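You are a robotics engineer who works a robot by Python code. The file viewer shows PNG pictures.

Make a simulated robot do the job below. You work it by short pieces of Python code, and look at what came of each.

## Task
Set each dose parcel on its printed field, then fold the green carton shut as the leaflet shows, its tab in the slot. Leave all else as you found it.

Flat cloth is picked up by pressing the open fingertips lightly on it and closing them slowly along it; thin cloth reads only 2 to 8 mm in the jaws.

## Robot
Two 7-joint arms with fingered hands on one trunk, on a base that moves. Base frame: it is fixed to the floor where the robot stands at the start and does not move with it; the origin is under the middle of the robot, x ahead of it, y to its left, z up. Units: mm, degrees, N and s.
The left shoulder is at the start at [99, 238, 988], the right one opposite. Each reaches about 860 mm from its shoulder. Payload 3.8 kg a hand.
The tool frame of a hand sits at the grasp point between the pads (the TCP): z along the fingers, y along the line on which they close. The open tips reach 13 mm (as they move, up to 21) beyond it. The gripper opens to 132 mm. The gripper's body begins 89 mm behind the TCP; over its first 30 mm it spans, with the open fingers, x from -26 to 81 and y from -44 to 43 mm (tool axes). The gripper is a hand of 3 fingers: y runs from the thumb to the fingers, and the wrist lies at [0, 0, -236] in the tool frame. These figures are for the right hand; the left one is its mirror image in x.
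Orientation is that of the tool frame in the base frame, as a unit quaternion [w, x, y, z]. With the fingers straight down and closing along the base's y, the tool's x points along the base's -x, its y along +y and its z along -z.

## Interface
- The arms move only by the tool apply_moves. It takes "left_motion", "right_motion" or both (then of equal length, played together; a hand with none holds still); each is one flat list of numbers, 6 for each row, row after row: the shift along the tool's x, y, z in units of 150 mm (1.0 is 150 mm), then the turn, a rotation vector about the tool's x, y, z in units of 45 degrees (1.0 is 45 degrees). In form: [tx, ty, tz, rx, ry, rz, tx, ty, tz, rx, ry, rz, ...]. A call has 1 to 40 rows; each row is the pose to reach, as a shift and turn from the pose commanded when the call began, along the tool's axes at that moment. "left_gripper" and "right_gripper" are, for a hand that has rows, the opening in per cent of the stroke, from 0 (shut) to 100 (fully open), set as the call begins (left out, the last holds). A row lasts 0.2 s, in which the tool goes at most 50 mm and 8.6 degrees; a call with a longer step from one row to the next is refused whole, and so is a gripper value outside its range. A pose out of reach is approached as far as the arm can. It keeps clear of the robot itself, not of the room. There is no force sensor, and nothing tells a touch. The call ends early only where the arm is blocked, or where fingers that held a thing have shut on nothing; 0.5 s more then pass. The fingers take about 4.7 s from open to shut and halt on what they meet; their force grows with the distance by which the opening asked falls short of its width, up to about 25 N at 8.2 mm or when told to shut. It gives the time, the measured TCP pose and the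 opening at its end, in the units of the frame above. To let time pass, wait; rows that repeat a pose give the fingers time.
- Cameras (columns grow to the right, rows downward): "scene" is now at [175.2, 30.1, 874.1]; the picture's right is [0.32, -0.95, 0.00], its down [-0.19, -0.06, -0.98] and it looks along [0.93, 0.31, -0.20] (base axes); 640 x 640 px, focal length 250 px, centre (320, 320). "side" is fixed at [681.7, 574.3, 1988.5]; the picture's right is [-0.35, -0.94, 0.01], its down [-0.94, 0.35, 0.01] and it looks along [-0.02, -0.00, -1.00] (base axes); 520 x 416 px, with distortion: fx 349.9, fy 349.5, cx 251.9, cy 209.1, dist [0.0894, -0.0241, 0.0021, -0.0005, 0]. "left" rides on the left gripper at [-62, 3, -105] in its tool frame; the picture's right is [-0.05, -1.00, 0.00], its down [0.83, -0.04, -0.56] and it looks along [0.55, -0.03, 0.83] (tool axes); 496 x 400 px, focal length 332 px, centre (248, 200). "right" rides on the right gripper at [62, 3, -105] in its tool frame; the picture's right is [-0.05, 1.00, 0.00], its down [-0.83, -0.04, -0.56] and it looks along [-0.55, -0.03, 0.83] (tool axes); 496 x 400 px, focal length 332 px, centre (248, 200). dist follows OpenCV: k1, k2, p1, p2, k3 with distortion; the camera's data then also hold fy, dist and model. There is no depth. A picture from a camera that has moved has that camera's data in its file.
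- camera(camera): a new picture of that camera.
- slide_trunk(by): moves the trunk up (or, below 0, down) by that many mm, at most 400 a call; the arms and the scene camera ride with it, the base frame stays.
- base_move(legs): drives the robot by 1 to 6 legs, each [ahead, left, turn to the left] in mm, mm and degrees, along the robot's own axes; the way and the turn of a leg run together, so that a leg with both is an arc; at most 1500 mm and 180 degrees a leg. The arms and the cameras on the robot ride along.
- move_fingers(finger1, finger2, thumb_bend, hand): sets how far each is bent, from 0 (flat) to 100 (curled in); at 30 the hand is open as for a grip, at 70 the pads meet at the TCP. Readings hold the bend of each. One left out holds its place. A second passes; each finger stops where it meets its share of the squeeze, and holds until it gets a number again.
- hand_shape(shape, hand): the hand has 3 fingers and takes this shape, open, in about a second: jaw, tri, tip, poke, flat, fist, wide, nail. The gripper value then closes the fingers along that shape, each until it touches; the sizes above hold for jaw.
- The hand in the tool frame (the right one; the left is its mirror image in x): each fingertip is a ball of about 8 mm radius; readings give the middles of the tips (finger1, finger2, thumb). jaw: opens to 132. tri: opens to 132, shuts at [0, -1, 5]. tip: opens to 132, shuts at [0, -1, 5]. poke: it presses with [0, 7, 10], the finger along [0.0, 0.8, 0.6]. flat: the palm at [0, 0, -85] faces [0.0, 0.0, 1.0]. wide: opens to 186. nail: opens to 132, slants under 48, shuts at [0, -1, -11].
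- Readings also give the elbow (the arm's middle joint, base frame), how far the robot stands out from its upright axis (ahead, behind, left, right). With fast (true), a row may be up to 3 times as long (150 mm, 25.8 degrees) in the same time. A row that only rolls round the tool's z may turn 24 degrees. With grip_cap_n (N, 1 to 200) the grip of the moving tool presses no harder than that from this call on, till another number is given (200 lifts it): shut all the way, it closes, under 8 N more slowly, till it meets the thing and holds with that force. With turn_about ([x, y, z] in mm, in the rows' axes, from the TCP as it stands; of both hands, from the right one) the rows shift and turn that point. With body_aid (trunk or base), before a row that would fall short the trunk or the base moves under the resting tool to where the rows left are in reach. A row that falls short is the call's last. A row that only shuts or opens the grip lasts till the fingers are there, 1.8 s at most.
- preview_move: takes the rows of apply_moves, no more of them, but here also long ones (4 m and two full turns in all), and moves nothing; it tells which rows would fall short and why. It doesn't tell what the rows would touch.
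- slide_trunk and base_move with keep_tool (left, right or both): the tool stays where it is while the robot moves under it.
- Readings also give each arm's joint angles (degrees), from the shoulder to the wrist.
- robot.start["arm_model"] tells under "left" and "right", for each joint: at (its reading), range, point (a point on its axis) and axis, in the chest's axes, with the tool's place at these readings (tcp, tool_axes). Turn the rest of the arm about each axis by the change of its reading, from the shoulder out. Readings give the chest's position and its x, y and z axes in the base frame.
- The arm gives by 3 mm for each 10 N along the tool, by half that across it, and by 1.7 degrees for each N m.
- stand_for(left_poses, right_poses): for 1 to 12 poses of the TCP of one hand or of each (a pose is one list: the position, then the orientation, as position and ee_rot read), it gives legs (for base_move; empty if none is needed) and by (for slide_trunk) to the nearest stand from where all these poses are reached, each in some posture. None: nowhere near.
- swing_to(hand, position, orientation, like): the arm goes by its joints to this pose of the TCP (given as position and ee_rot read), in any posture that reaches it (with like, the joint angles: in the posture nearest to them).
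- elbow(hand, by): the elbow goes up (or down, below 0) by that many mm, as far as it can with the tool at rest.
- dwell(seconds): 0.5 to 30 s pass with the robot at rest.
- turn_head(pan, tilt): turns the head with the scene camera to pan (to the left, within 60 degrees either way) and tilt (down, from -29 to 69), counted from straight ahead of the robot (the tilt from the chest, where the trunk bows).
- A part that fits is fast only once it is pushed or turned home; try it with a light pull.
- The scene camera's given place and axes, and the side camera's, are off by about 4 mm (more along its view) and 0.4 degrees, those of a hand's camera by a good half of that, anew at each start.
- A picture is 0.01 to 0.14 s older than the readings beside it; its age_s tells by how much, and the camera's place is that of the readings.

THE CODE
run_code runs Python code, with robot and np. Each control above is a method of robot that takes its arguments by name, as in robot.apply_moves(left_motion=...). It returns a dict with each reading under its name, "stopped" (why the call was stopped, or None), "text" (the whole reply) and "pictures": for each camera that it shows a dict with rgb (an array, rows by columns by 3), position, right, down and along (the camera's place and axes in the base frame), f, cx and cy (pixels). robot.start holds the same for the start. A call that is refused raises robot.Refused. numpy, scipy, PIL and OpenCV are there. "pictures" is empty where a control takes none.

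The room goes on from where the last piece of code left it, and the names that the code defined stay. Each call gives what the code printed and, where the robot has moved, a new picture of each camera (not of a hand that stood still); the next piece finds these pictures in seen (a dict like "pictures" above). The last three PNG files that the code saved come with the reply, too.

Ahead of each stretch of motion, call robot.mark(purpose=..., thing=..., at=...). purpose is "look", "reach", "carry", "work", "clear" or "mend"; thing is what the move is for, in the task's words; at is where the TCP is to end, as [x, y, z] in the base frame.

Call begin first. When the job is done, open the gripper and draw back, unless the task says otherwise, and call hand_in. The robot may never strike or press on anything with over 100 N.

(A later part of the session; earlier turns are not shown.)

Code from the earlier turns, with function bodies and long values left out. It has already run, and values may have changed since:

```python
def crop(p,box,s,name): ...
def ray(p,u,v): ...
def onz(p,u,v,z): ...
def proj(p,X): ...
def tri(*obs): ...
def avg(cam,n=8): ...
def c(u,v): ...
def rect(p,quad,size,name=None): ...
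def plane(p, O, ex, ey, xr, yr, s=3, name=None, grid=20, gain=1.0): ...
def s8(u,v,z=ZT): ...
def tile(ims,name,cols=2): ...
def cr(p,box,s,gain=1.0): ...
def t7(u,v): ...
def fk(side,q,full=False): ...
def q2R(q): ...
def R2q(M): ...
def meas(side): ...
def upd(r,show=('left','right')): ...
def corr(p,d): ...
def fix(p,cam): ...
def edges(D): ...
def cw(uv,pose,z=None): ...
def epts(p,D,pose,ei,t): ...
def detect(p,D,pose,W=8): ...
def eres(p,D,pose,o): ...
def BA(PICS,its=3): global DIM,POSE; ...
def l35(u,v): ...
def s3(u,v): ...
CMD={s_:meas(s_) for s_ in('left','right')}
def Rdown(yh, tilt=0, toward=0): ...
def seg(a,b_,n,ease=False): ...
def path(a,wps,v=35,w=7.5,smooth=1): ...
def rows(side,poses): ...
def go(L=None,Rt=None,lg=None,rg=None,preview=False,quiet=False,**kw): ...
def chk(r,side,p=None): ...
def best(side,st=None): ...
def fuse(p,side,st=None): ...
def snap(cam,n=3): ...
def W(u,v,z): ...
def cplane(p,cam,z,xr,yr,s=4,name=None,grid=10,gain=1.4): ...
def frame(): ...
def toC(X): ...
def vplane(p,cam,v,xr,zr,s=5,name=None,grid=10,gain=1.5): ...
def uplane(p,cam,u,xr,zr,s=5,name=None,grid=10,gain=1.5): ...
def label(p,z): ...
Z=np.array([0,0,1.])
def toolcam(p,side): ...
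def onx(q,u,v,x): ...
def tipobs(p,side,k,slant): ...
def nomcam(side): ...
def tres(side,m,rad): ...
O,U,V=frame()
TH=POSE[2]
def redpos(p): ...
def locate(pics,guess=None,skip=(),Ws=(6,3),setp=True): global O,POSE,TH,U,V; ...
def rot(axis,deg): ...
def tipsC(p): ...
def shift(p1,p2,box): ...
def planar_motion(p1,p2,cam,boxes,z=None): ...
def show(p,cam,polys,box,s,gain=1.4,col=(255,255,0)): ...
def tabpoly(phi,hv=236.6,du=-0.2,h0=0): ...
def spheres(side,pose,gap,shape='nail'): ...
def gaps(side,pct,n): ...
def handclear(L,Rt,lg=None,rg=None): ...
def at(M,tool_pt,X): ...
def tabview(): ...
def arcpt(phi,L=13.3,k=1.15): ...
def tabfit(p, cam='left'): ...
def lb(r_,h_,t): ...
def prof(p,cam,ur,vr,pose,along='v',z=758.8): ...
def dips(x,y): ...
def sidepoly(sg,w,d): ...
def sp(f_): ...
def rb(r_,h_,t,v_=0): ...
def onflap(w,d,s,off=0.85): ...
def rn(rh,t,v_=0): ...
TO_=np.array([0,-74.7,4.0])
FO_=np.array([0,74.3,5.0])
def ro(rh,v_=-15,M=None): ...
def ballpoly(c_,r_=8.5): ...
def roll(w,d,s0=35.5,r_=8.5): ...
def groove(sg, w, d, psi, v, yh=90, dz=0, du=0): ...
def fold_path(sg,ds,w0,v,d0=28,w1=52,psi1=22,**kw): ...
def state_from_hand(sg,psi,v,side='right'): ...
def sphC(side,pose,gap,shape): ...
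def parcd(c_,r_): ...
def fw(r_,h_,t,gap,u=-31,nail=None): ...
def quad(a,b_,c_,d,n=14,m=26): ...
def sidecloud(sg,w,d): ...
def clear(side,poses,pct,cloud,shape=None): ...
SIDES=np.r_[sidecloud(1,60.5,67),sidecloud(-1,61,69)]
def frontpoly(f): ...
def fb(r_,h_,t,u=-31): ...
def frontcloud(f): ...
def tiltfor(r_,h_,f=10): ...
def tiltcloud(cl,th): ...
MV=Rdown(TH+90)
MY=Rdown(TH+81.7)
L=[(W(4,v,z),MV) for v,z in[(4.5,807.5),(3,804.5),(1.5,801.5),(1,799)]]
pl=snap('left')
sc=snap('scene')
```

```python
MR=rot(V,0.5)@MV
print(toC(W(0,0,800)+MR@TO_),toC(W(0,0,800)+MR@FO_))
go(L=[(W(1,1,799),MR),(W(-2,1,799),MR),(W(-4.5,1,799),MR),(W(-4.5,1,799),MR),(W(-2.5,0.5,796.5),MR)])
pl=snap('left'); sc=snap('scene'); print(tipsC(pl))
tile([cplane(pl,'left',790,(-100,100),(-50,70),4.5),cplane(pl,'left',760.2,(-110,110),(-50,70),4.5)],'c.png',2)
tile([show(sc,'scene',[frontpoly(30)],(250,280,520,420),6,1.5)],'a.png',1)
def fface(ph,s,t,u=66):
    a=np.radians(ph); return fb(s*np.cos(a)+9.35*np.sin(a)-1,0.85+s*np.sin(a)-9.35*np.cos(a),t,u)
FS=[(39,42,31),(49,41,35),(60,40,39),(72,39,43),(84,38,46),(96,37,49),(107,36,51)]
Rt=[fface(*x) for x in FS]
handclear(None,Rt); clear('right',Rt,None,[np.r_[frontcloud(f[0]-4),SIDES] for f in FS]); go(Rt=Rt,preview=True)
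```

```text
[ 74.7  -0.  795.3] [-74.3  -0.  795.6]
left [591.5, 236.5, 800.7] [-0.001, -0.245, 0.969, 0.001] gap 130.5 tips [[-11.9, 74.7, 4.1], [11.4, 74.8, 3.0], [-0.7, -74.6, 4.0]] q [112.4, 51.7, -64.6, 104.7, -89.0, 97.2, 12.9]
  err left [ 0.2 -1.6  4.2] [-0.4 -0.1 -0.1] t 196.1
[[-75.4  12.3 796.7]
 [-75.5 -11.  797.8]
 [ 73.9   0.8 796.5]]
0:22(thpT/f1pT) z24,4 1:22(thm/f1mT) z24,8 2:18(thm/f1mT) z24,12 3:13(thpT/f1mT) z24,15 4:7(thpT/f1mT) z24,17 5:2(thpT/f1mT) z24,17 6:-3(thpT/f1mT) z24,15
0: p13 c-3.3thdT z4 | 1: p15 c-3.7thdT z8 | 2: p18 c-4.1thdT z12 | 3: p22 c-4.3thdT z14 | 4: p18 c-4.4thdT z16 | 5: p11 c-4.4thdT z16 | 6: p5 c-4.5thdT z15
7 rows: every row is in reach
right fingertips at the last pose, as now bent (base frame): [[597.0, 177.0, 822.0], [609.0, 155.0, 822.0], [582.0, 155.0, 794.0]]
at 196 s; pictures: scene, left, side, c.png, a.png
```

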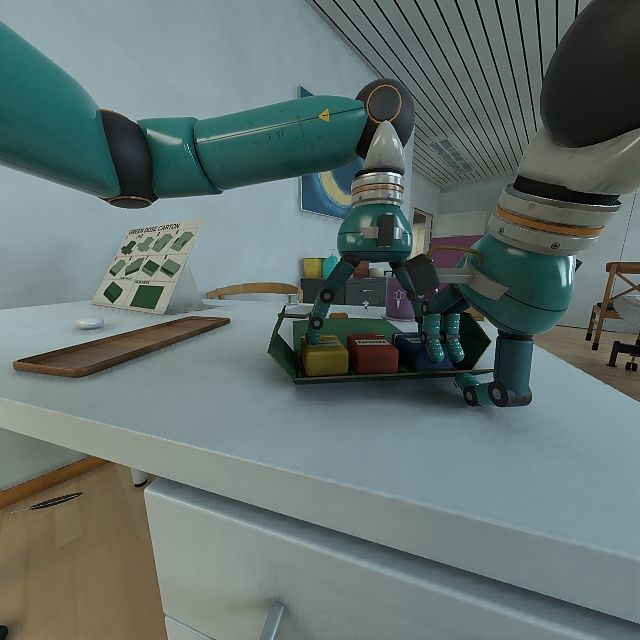

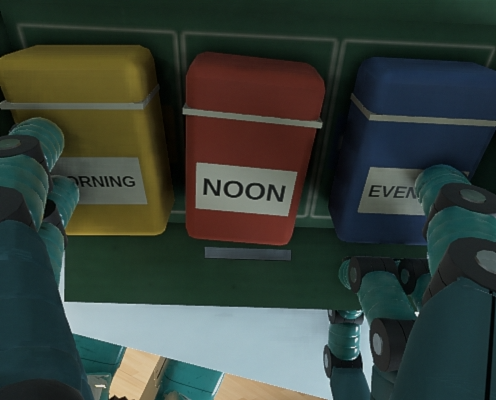

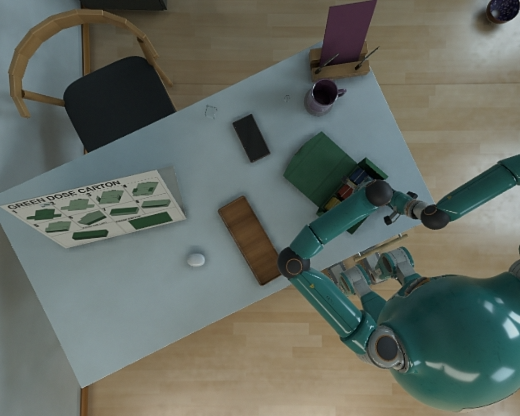

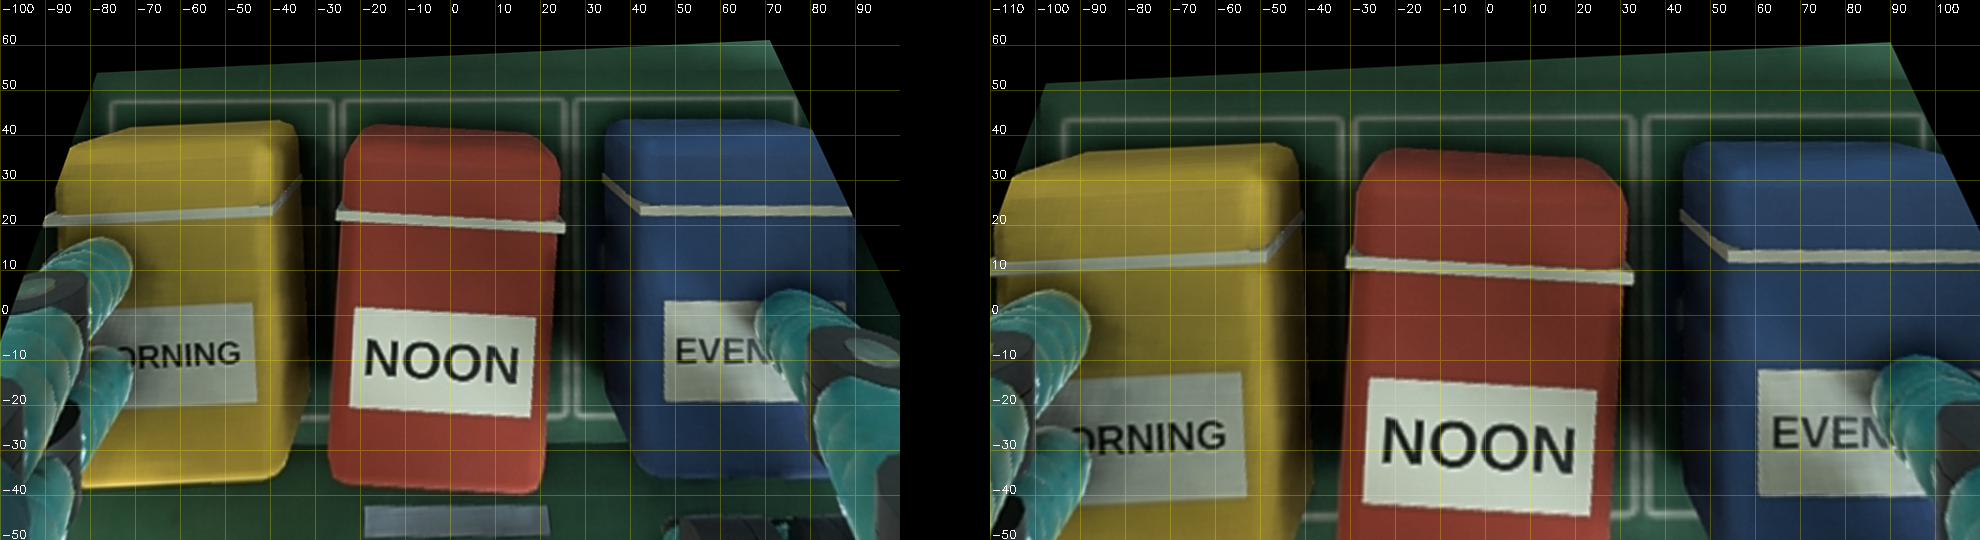

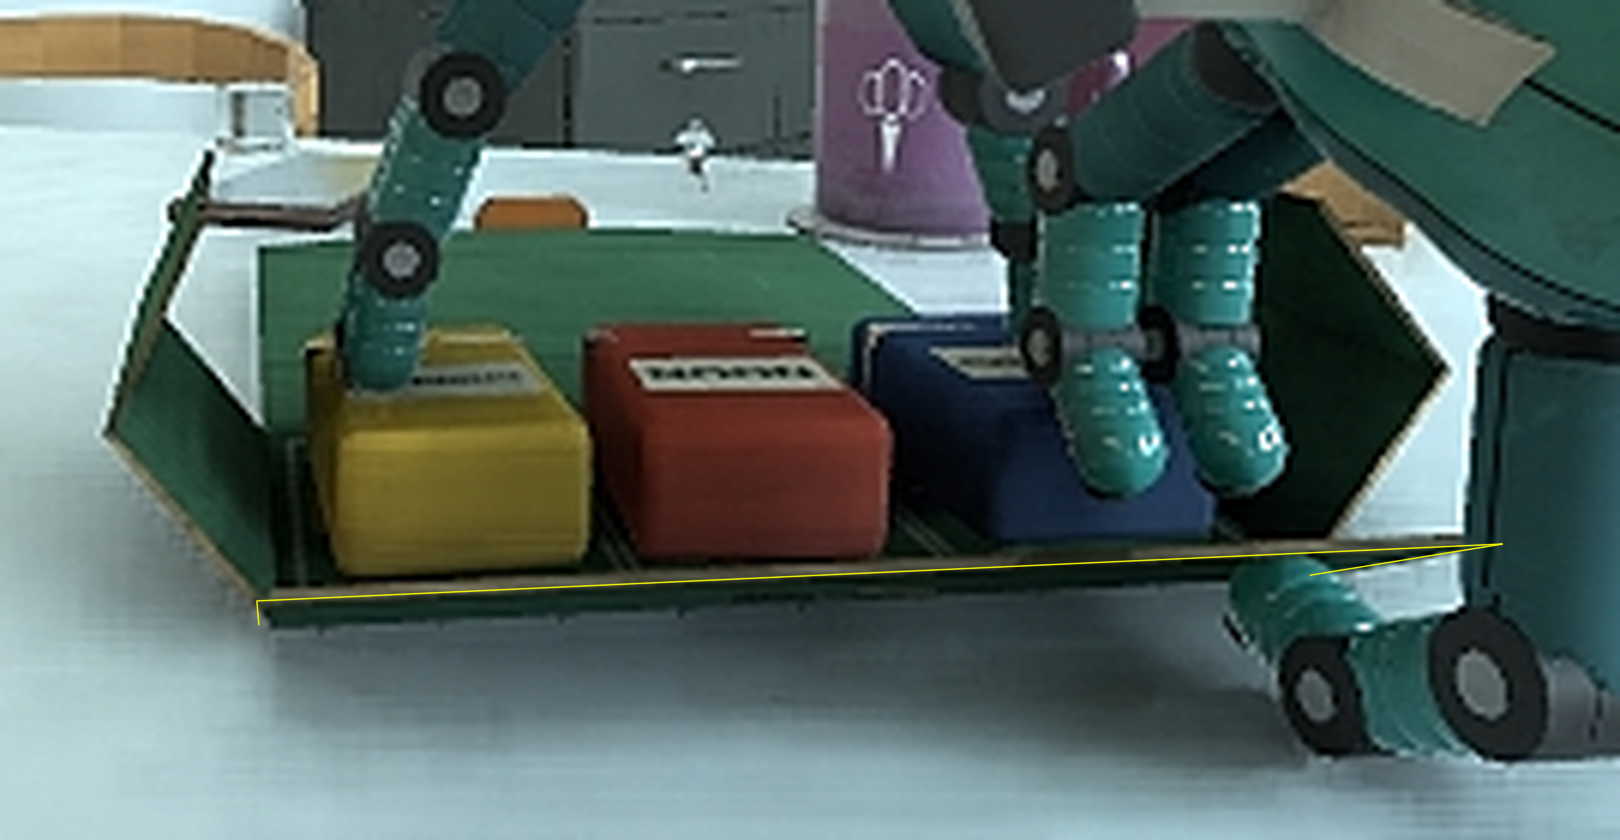

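```python
PARC=[(-64,0),(-2,-1.5),(67.5,1)]
FS=[(39,42,32),(49,41,37),(60,40,42),(72,39,47),(84,38,53),(96,37,58),(106,36,62)]
Rt=[fface(*x) for x in FS]
handclear(None,Rt); go(Rt=Rt,preview=True)
robot.mark(purpose='work',thing='front wall of the green carton',at=Rt[-1][0].tolist())
go(Rt=Rt[:4])
sc=snap('scene'); pl=snap('left')
tile([show(sc,'scene',[frontpoly(72)],(250,280,520,420),6,1.5)],'a.png',1)
```

```text
0:24(thpT/f1pT) z24,4 1:23(thm/f1mT) z24,7 2:21(thpT/f1mT) z24,11 3:16(thpT/f1mT) z24,14 4:13(thpT/f1mT) z24,14 5:10(thpT/f1mT) z24,13 6:8(thpT/f1mT) z24,9
7 rows: every row is in reach
right fingertips at the last pose, as now bent (base frame): [[592.0, 174.0, 826.0], [603.0, 152.0, 826.0], [582.0, 154.0, 794.0]]
right [582.5, 154.1, 797.1] [0.204, 0.469, 0.788, 0.344] gap 19.8 tips [[11.8, 18.2, -11.3], [-12.0, 17.9, -11.3], [-0.2, -18.5, -11.4]] q [123.7, 55.9, -93.9, 139.9, 35.2, -75.9, 99.8]
  err right [ 1.6 -0.4 -0.7] [ 0.1 -0.1  0. ] t 197.4
at 198 s; pictures: scene, right, side, a.png
```

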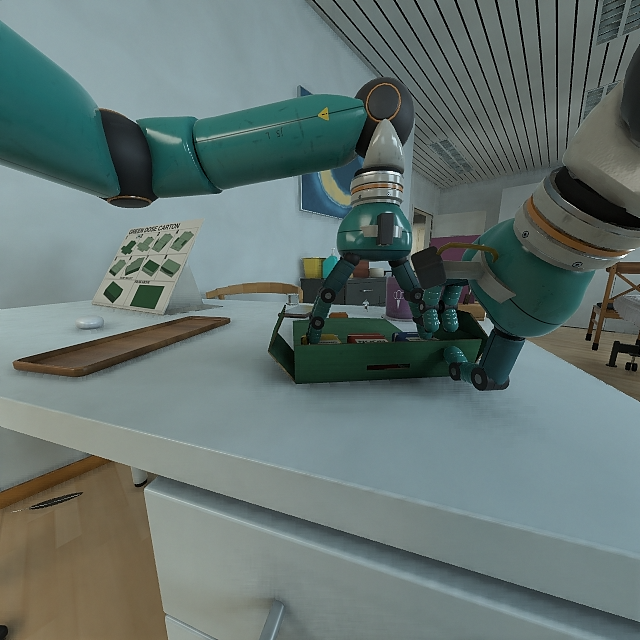

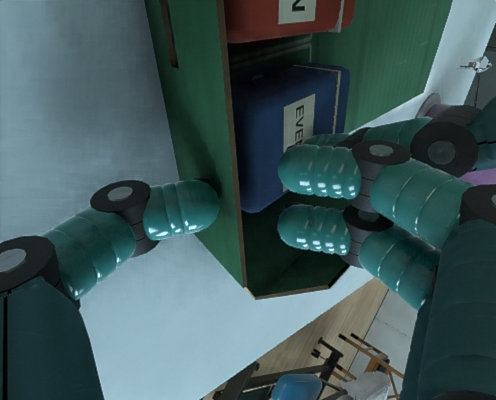

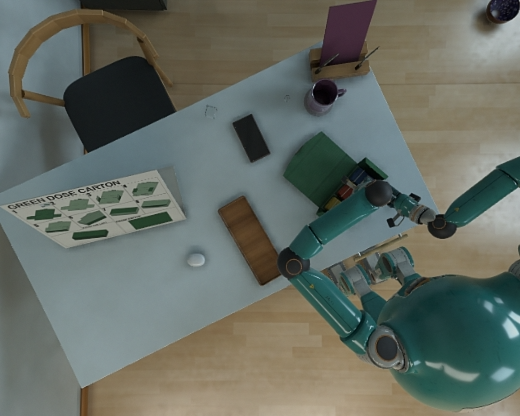

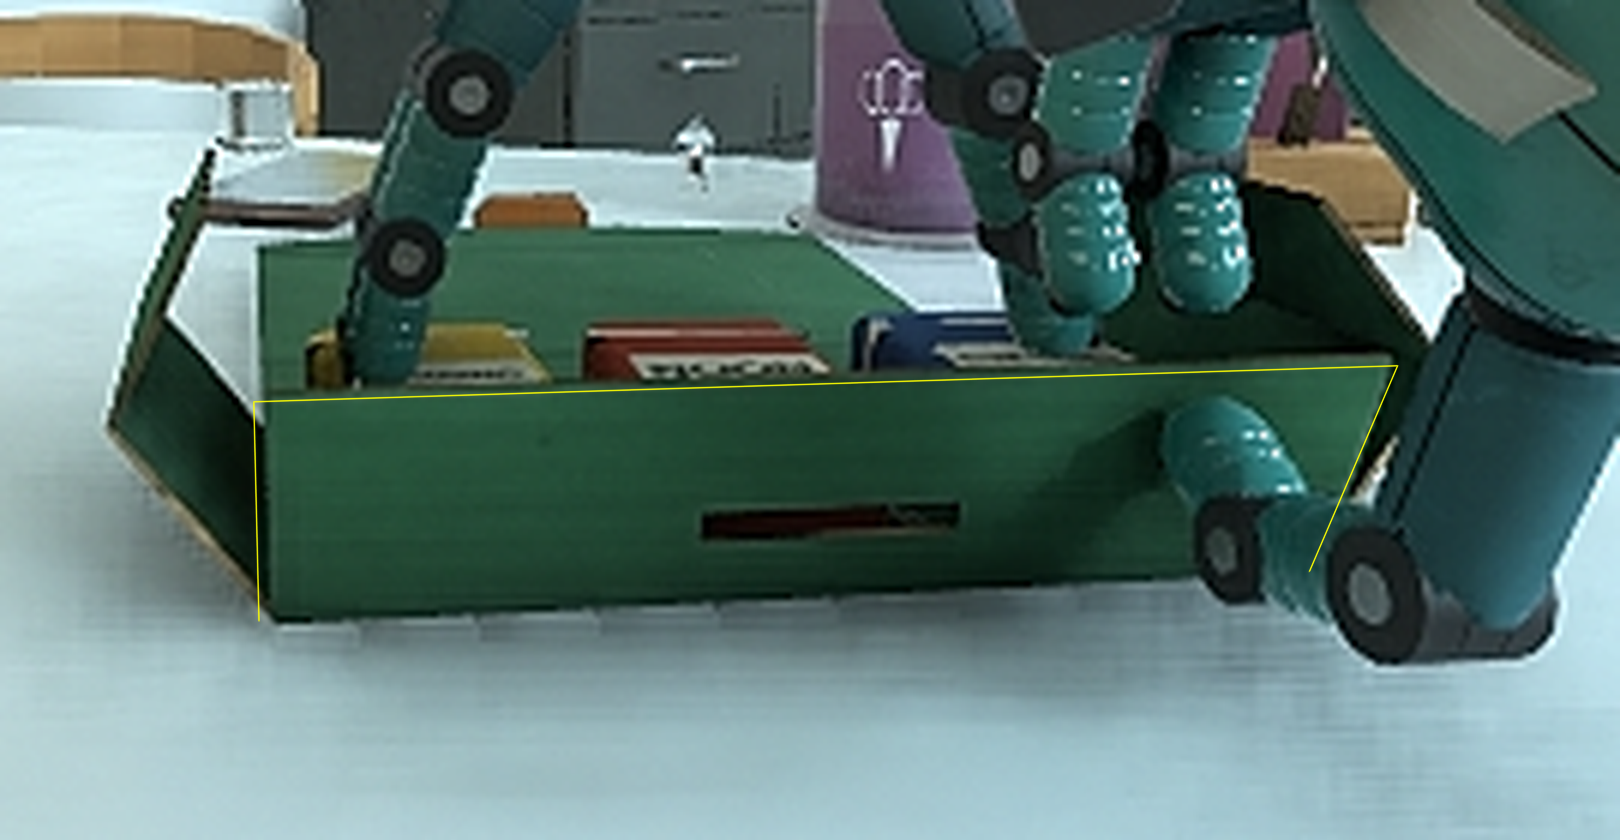

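```python
go(Rt=[fface(*x) for x in[(84,38,53),(95,37,58),(105,36,62)]])
sc=snap('scene'); pl=snap('left'); pr=snap('right')
tile([show(sc,'scene',[frontpoly(107)],(250,280,520,420),6,1.5)],'a.png',1)
tile([show(pl,'left',[frontpoly(107)],(0,0,496,400),1.8,1.5),show(pr,'right',[frontpoly(107)],(0,0,496,400),1.8,1.5)],'b.png',2)
```

```text
right [598.7, 162.6, 805.2] [0.261, 0.438, 0.738, 0.442] gap 19.3 tips [[11.8, 18.2, -11.3], [-12.0, 17.9, -11.3], [0.4, -17.3, -13.3]] q [117.8, 54.3, -97.7, 141.3, 11.3, -81.8, 105.2]
  err right [ 1.  -1.1 -1. ] [-0.   0.3  0.2] t 198.7
at 199 s; pictures: scene, right, side, a.png, b.png
```

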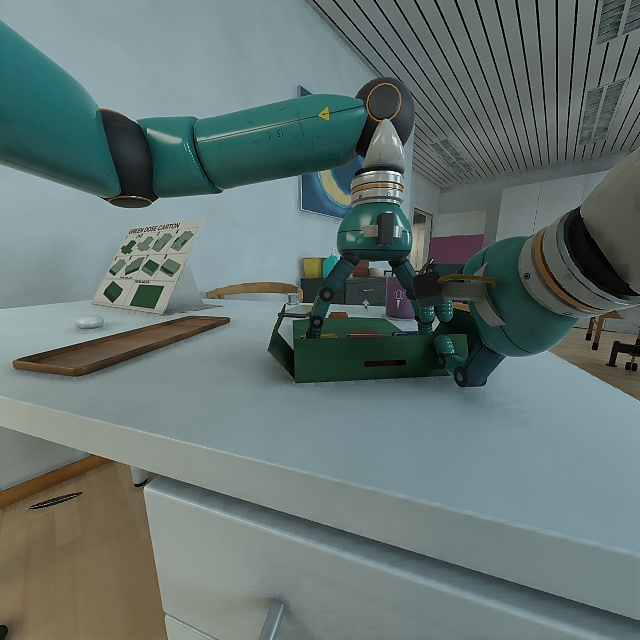

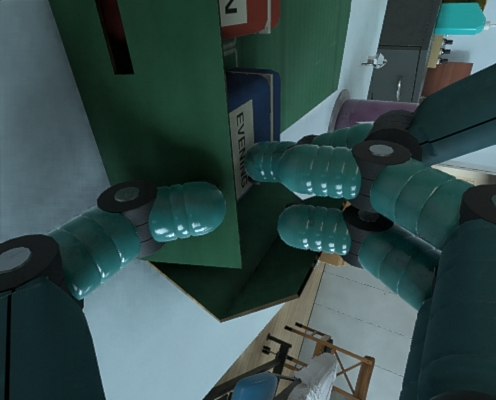

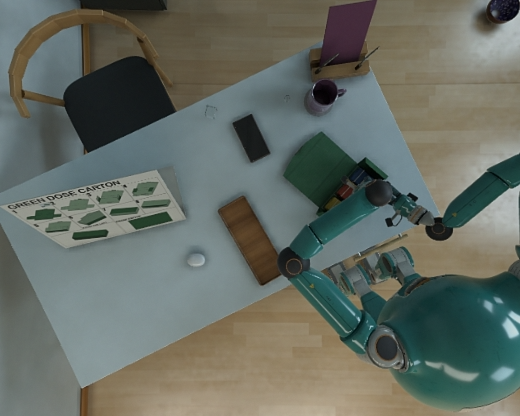

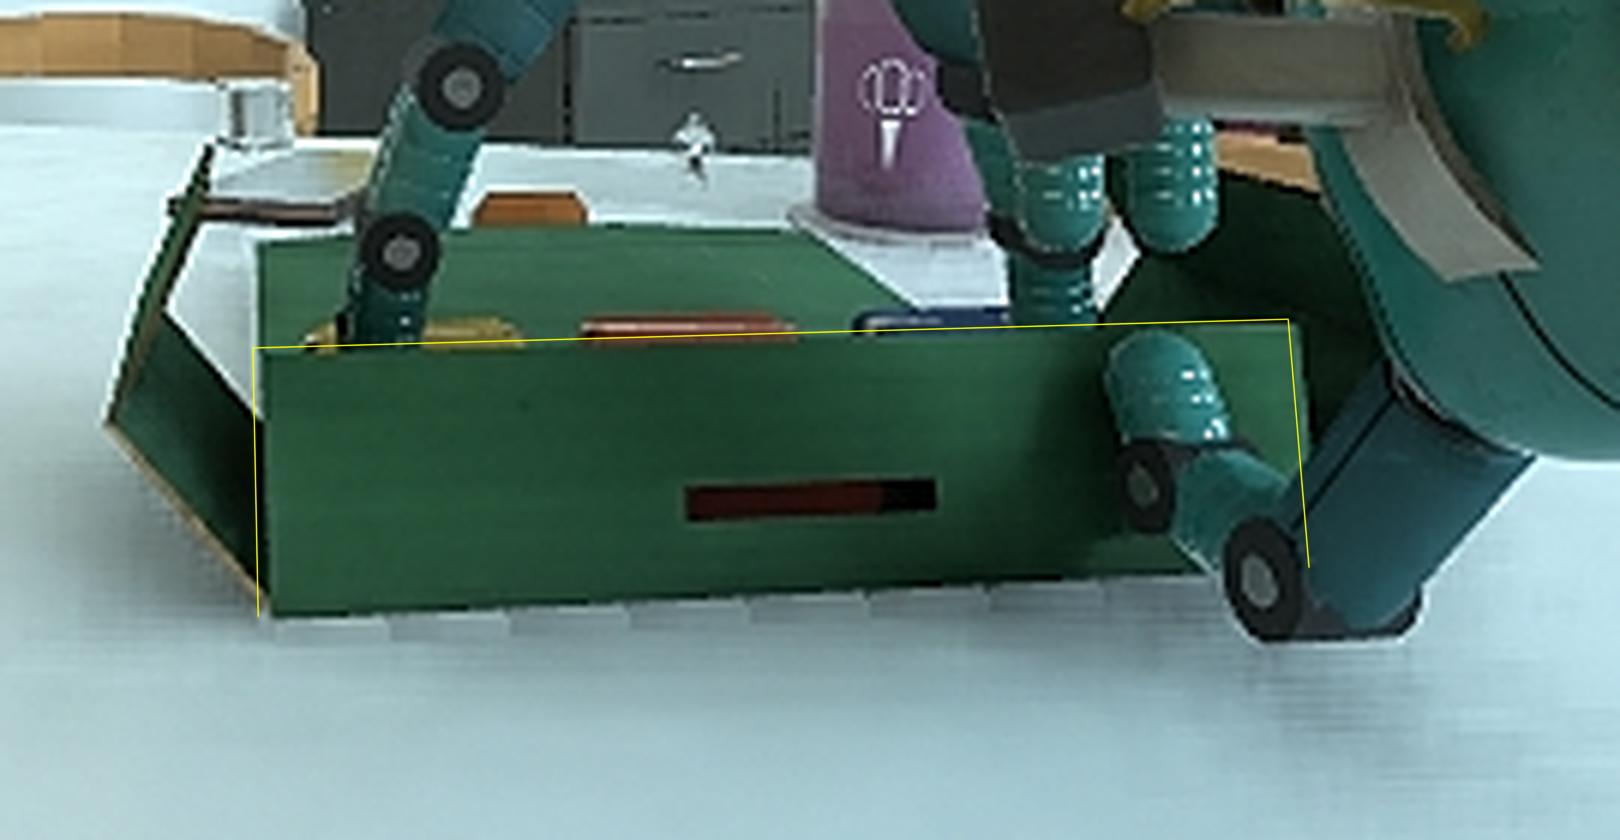

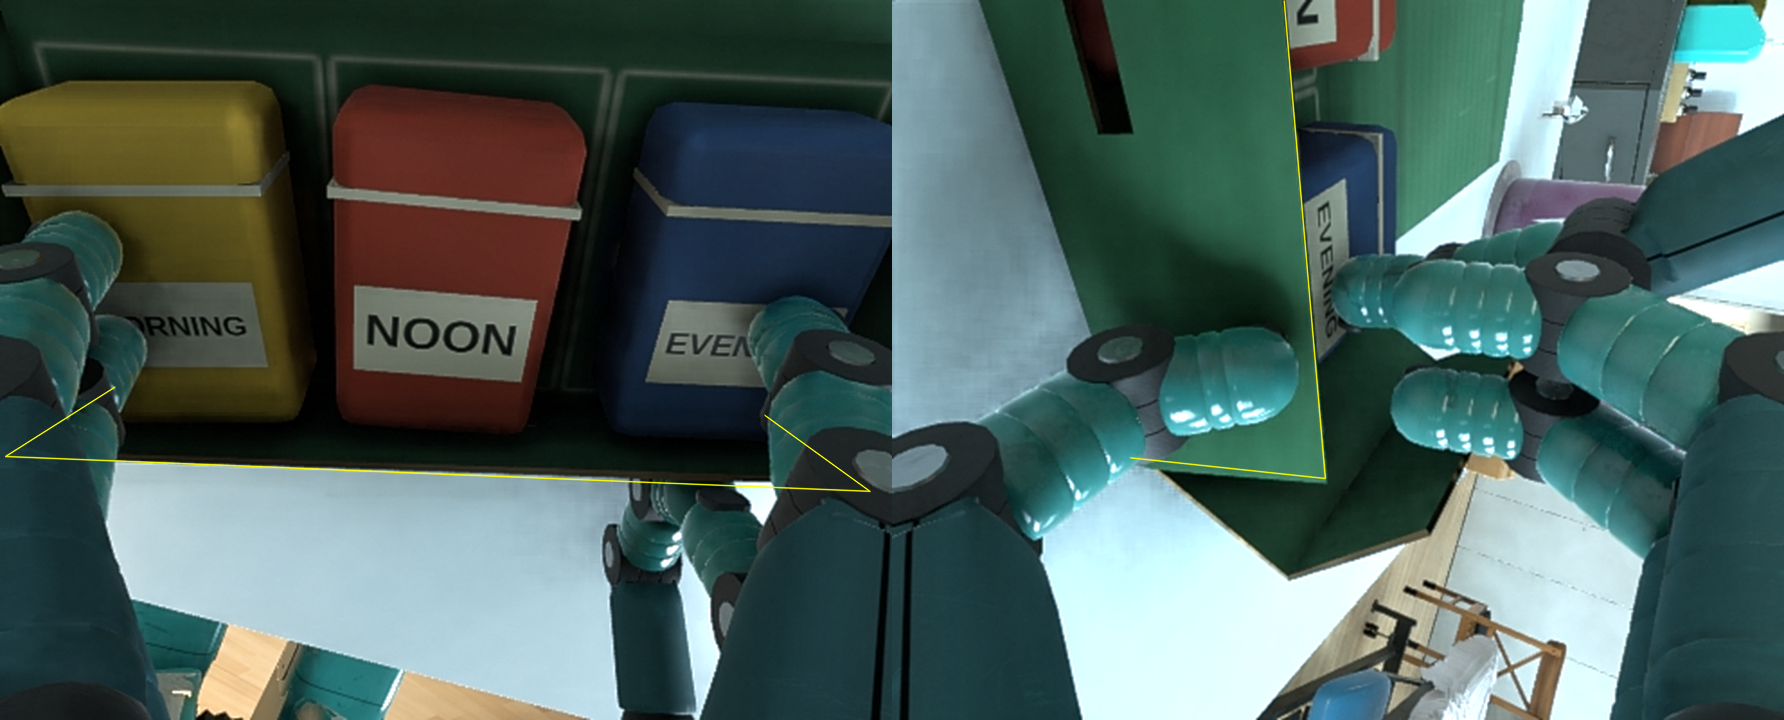

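```python
Rt=[fface(*x) for x in[(93,37,56),(80,39,50),(67,42,45),(56,46,42),(50,55,40)]]
MH=Rdown(TH+90,50,TH)
Rt+=path(Rt[-1],[(W(52,-80,840),Rdown(TH+20,40,TH),22),(W(15,-70,862),Rdown(TH+88,45,TH))],w=8)
def MLf(tilt=68,rollz=16): return Rdown(TH,tilt,TH-90)@rot([0,0,1],rollz)
ML=MLf(); print(toC(W(0,0,0)+ML@FO_)-toC(W(0,0,0)+ML@TO_))
c0=CMD['left']
L=[c0]*3+[(c0[0]+3*Z,MV),(c0[0]+12*Z,MV),(W(-2.5,6,830),MV)]
L+=path(L[-1],[(W(-10,45,865),Rdown(TH+82),35),(W(-70,170,890),Rdown(TH+45,25,TH-90),45),(at(ML,TO_,W(-122,200,800))[0],ML,45)],w=8)
print(len(L),len(Rt))
handclear(L,Rt)
def lidpoly(b,l,f,t=88):
    P=[np.array([50.3,-1.2])]; a=0
    for ang,ln in((b,49.5),(l,105.5),(f,31.1),(t,13.3)):
        a+=np.radians(ang); P.append(P[-1]+ln*np.array([np.cos(a),np.sin(a)]))
    Q=P[2]+(P[3]-P[2])*14/31.1; X=lambda u,p:(u,p[0],p[1]); w=101.8
    return [X(-w,P[0]),X(-w,P[1]),X(-w,P[2]),X(-w,Q),X(-34,P[3]),X(-22.2,P[3]),X(-22.2,P[4]),X(22.2,P[4]),X(22.2,P[3]),X(34,P[3]),X(w,Q),X(w,P[2]),X(w,P[1]),X(w,P[0])]
def lidlines(b,l,f,t=88):
    p=lidpoly(b,l,f,t); return [p,[p[1],p[12]],[p[2],p[11]],[p[5],p[8]]]
def lidcloud(b,l,f,t=88):
    p=lidpoly(b,l,f,t); return np.concatenate([quad(p[i],p[i+1],p[12-i],p[13-i],n,60) for i,n in((0,16),(1,35),(2,5),(3,6),(5,5))])+[0,0,0.5]
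clear('left',L,None,np.r_[SIDES,lidcloud(7,0,0)])
clear('right',Rt,None,[np.r_[SIDES,frontcloud(f)] for f in[93,80,67,56]+[55]*30])
go(L=L,Rt=Rt,preview=True)
```

```text
[ 16.3 143.2  37.7]
24 17
0:10(thpT/f1mT) z24,14 1:13(thpT/f1mT) z24,15 2:19(thpT/f1mT) z24,15 3:26(thpT/f1mT) z28,14 4:34(thm/f1mT) z37,18 5:42(thmT/f2mT) z58,32 6:59(thmT/f2mT) z76,47 7:77(thmT/f2mT) z90,59 8:91(thmT/f2mT) z92,66 9:105(thmT/f2mT) z92,69 10:120(thdT/f2mT) z91,74 11:135(thdT/f2mT) z91,78 12:151(thdT/f2mT) z92,83 13:166(thdT/f2mT) z90,88 14:176(thdT/f2mT) z87,94 15:184(thdT/f2mT) z81,95 16:193(thdT/f2dT) z76,95 17:203(thdT/f2dT) z72,95 18:214(thdT/f2mT) z68,95 19:226(thdT/f2mT) z66,95 20:239(thdT/f2mT) z64,95 21:254(thdT/f2mT) z58,95 22:270(thdT/f2mT) z45,95 23:287(thdT/f2mT) z32,95
0: p-5 c18.9f1mT z24 | 1: p-5 c18.9f1mT z24 | 2: p-5 c18.9f1mT z24 | 3: p-2 c17.9f1mT z27 | 4: p7 c16.5f1mT z36 | 5: p29 c15.4f2dT z58 | 6: p46 c14.6f2dT z75 | 7: p61 c21.9f2dT z90 | 8: p73 c34.1f2dT z92 | 9: p86 c57.2f2dT z91 | 10: p99 c80.6f2dT z91 | 11: p111 c77.9f2dT z91 | 12: p125 c75.9f2dT z92 | 13: p134 c72.0f2dT z90 | 14: p135 c69.1f2dT z86 | 15: p131 c67.5f2dT z80 | 16: p128 c70.0f2dT z75 | 17: p127 c75.5f2dT z71 | 18: p126 c80.1thdT z68 | 19: p128 c67.7thdT z65 | 20: p132 c54.8thdT z63 | 21: p138 c41.4thdT z57 | 22: p147 c29.2thdT z45 | 23: p159 c21.1thdT z32
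0: p13 c-2.0thdT z14 | 1: p21 c-2.0thdT z15 | 2: p26 c-1.6thdT z15 | 3: p26 c-1.4thdT z14 | 4: p33 c4.0thdT z17 | 5: p46 c9.8thdT z32 | 6: p60 c22.1thdT z47 | 7: p71 c32.9thdT z59 | 8: p74 c37.8thdT z65 | 9: p75 c39.8thdT z69 | 10: p75 c42.1thdT z73 | 11: p76 c44.8thdT z78 | 12: p77 c47.7thdT z83 | 13: p78 c51.0thdT z88 | 14: p79 c54.1f1dT z93 | 15: p80 c54.7f1dT z94 | 16: p81 c55.4f1dT z95
24 rows: every row is in reach
left fingertips at the last pose, as now bent (base frame): [[843.0, 486.0, 847.0], [845.0, 497.0, 825.0], [710.0, 438.0, 799.0]]
right fingertips at the last pose, as now bent (base frame): [[515.0, 197.0, 861.0], [531.0, 205.0, 878.0], [538.0, 169.0, 870.0]]
at 199 s; pictures: scene, side
```

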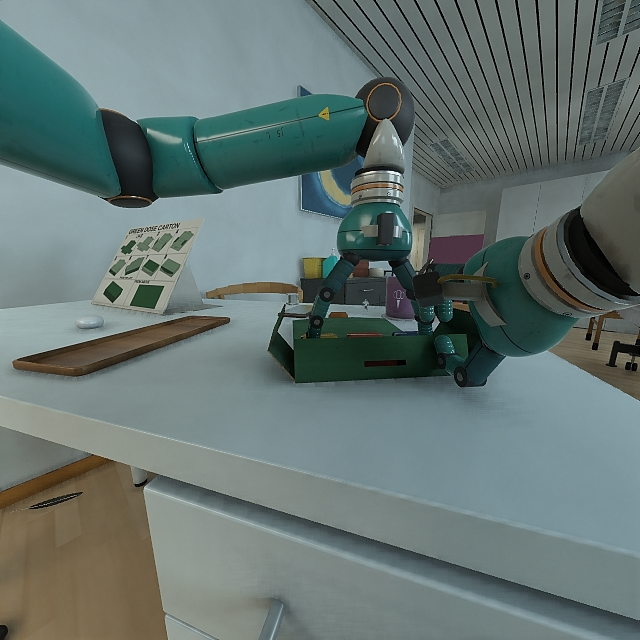

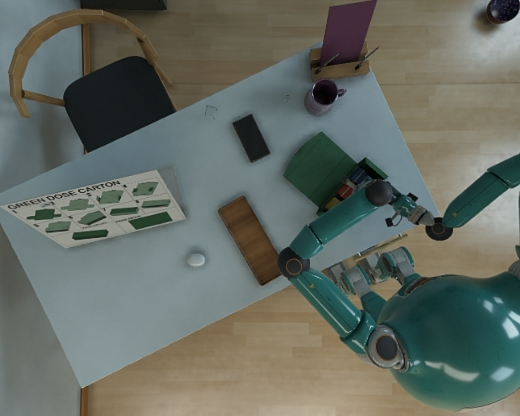

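```python
robot.mark(purpose='reach',thing='dust flaps (right hand) and lid edge (left hand) of the green carton',at=W(0,8,805).tolist())
go(L=L,Rt=Rt)
upd(robot.hand_shape(shape='wide',hand='right'),show=('right',))
sc=snap('scene'); pl=snap('left'); pr=snap('right'); sd=snap('side')
print(pr['tips'])
PL=[sidepoly(1,60.5,67),sidepoly(-1,61,69),frontpoly(55)]+lidlines(7,0,0)
tile([show(sc,'scene',PL,(230,230,540,420),5.5,1.5)],'a.png',1)
tile([show(pl,'left',PL,(0,0,496,400),1.8,1.5),show(pr,'right',PL,(0,0,496,400),1.8,1.5)],'b.png',2)
tile([show(sd,'side',PL,(250,110,410,250),6.5,1.5)],'c.png',1)
```

```text
left [775.9, 467.9, 817.0] [0.514, 0.516, 0.648, -0.222] gap 131.6 tips [[-11.5, 74.1, 5.2], [12.4, 74.1, 6.0], [-0.3, -75.1, 4.1]] q [70.9, 46.7, 12.9, 59.8, -86.4, 86.0, -172.6]
right [538.6, 188.5, 860.7] [0.369, -0.213, 0.899, 0.102] gap 19.8 tips [[11.8, 18.2, -11.3], [-12.0, 17.9, -11.3], [0.1, -19.1, -12.6]] q [152.0, 47.9, -103.2, 141.3, 53.6, -69.4, 25.8]
  err left [ 1.2 -1.  -3.6] [-0.5  0.6 -0. ] t 205.1
  err right [ 1.  -0.6 -1.3] [0.1 0.  0.2] t 205.1
right [538.7, 188.4, 860.8] [0.368, -0.212, 0.9, 0.1] gap 184.7 tips [[11.5, 101.3, -10.9], [-12.4, 100.0, -11.0], [-0.5, -100.2, -14.9]] q [152.0, 48.0, -103.2, 141.3, 53.6, -69.4, 25.8]
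[[  11.5  101.3  -10.9]
 [ -12.4  100.   -11. ]
 [  -0.5 -100.2  -14.9]]
at 206 s; pictures: scene, right, left, side, a.png, b.png, c.png
```

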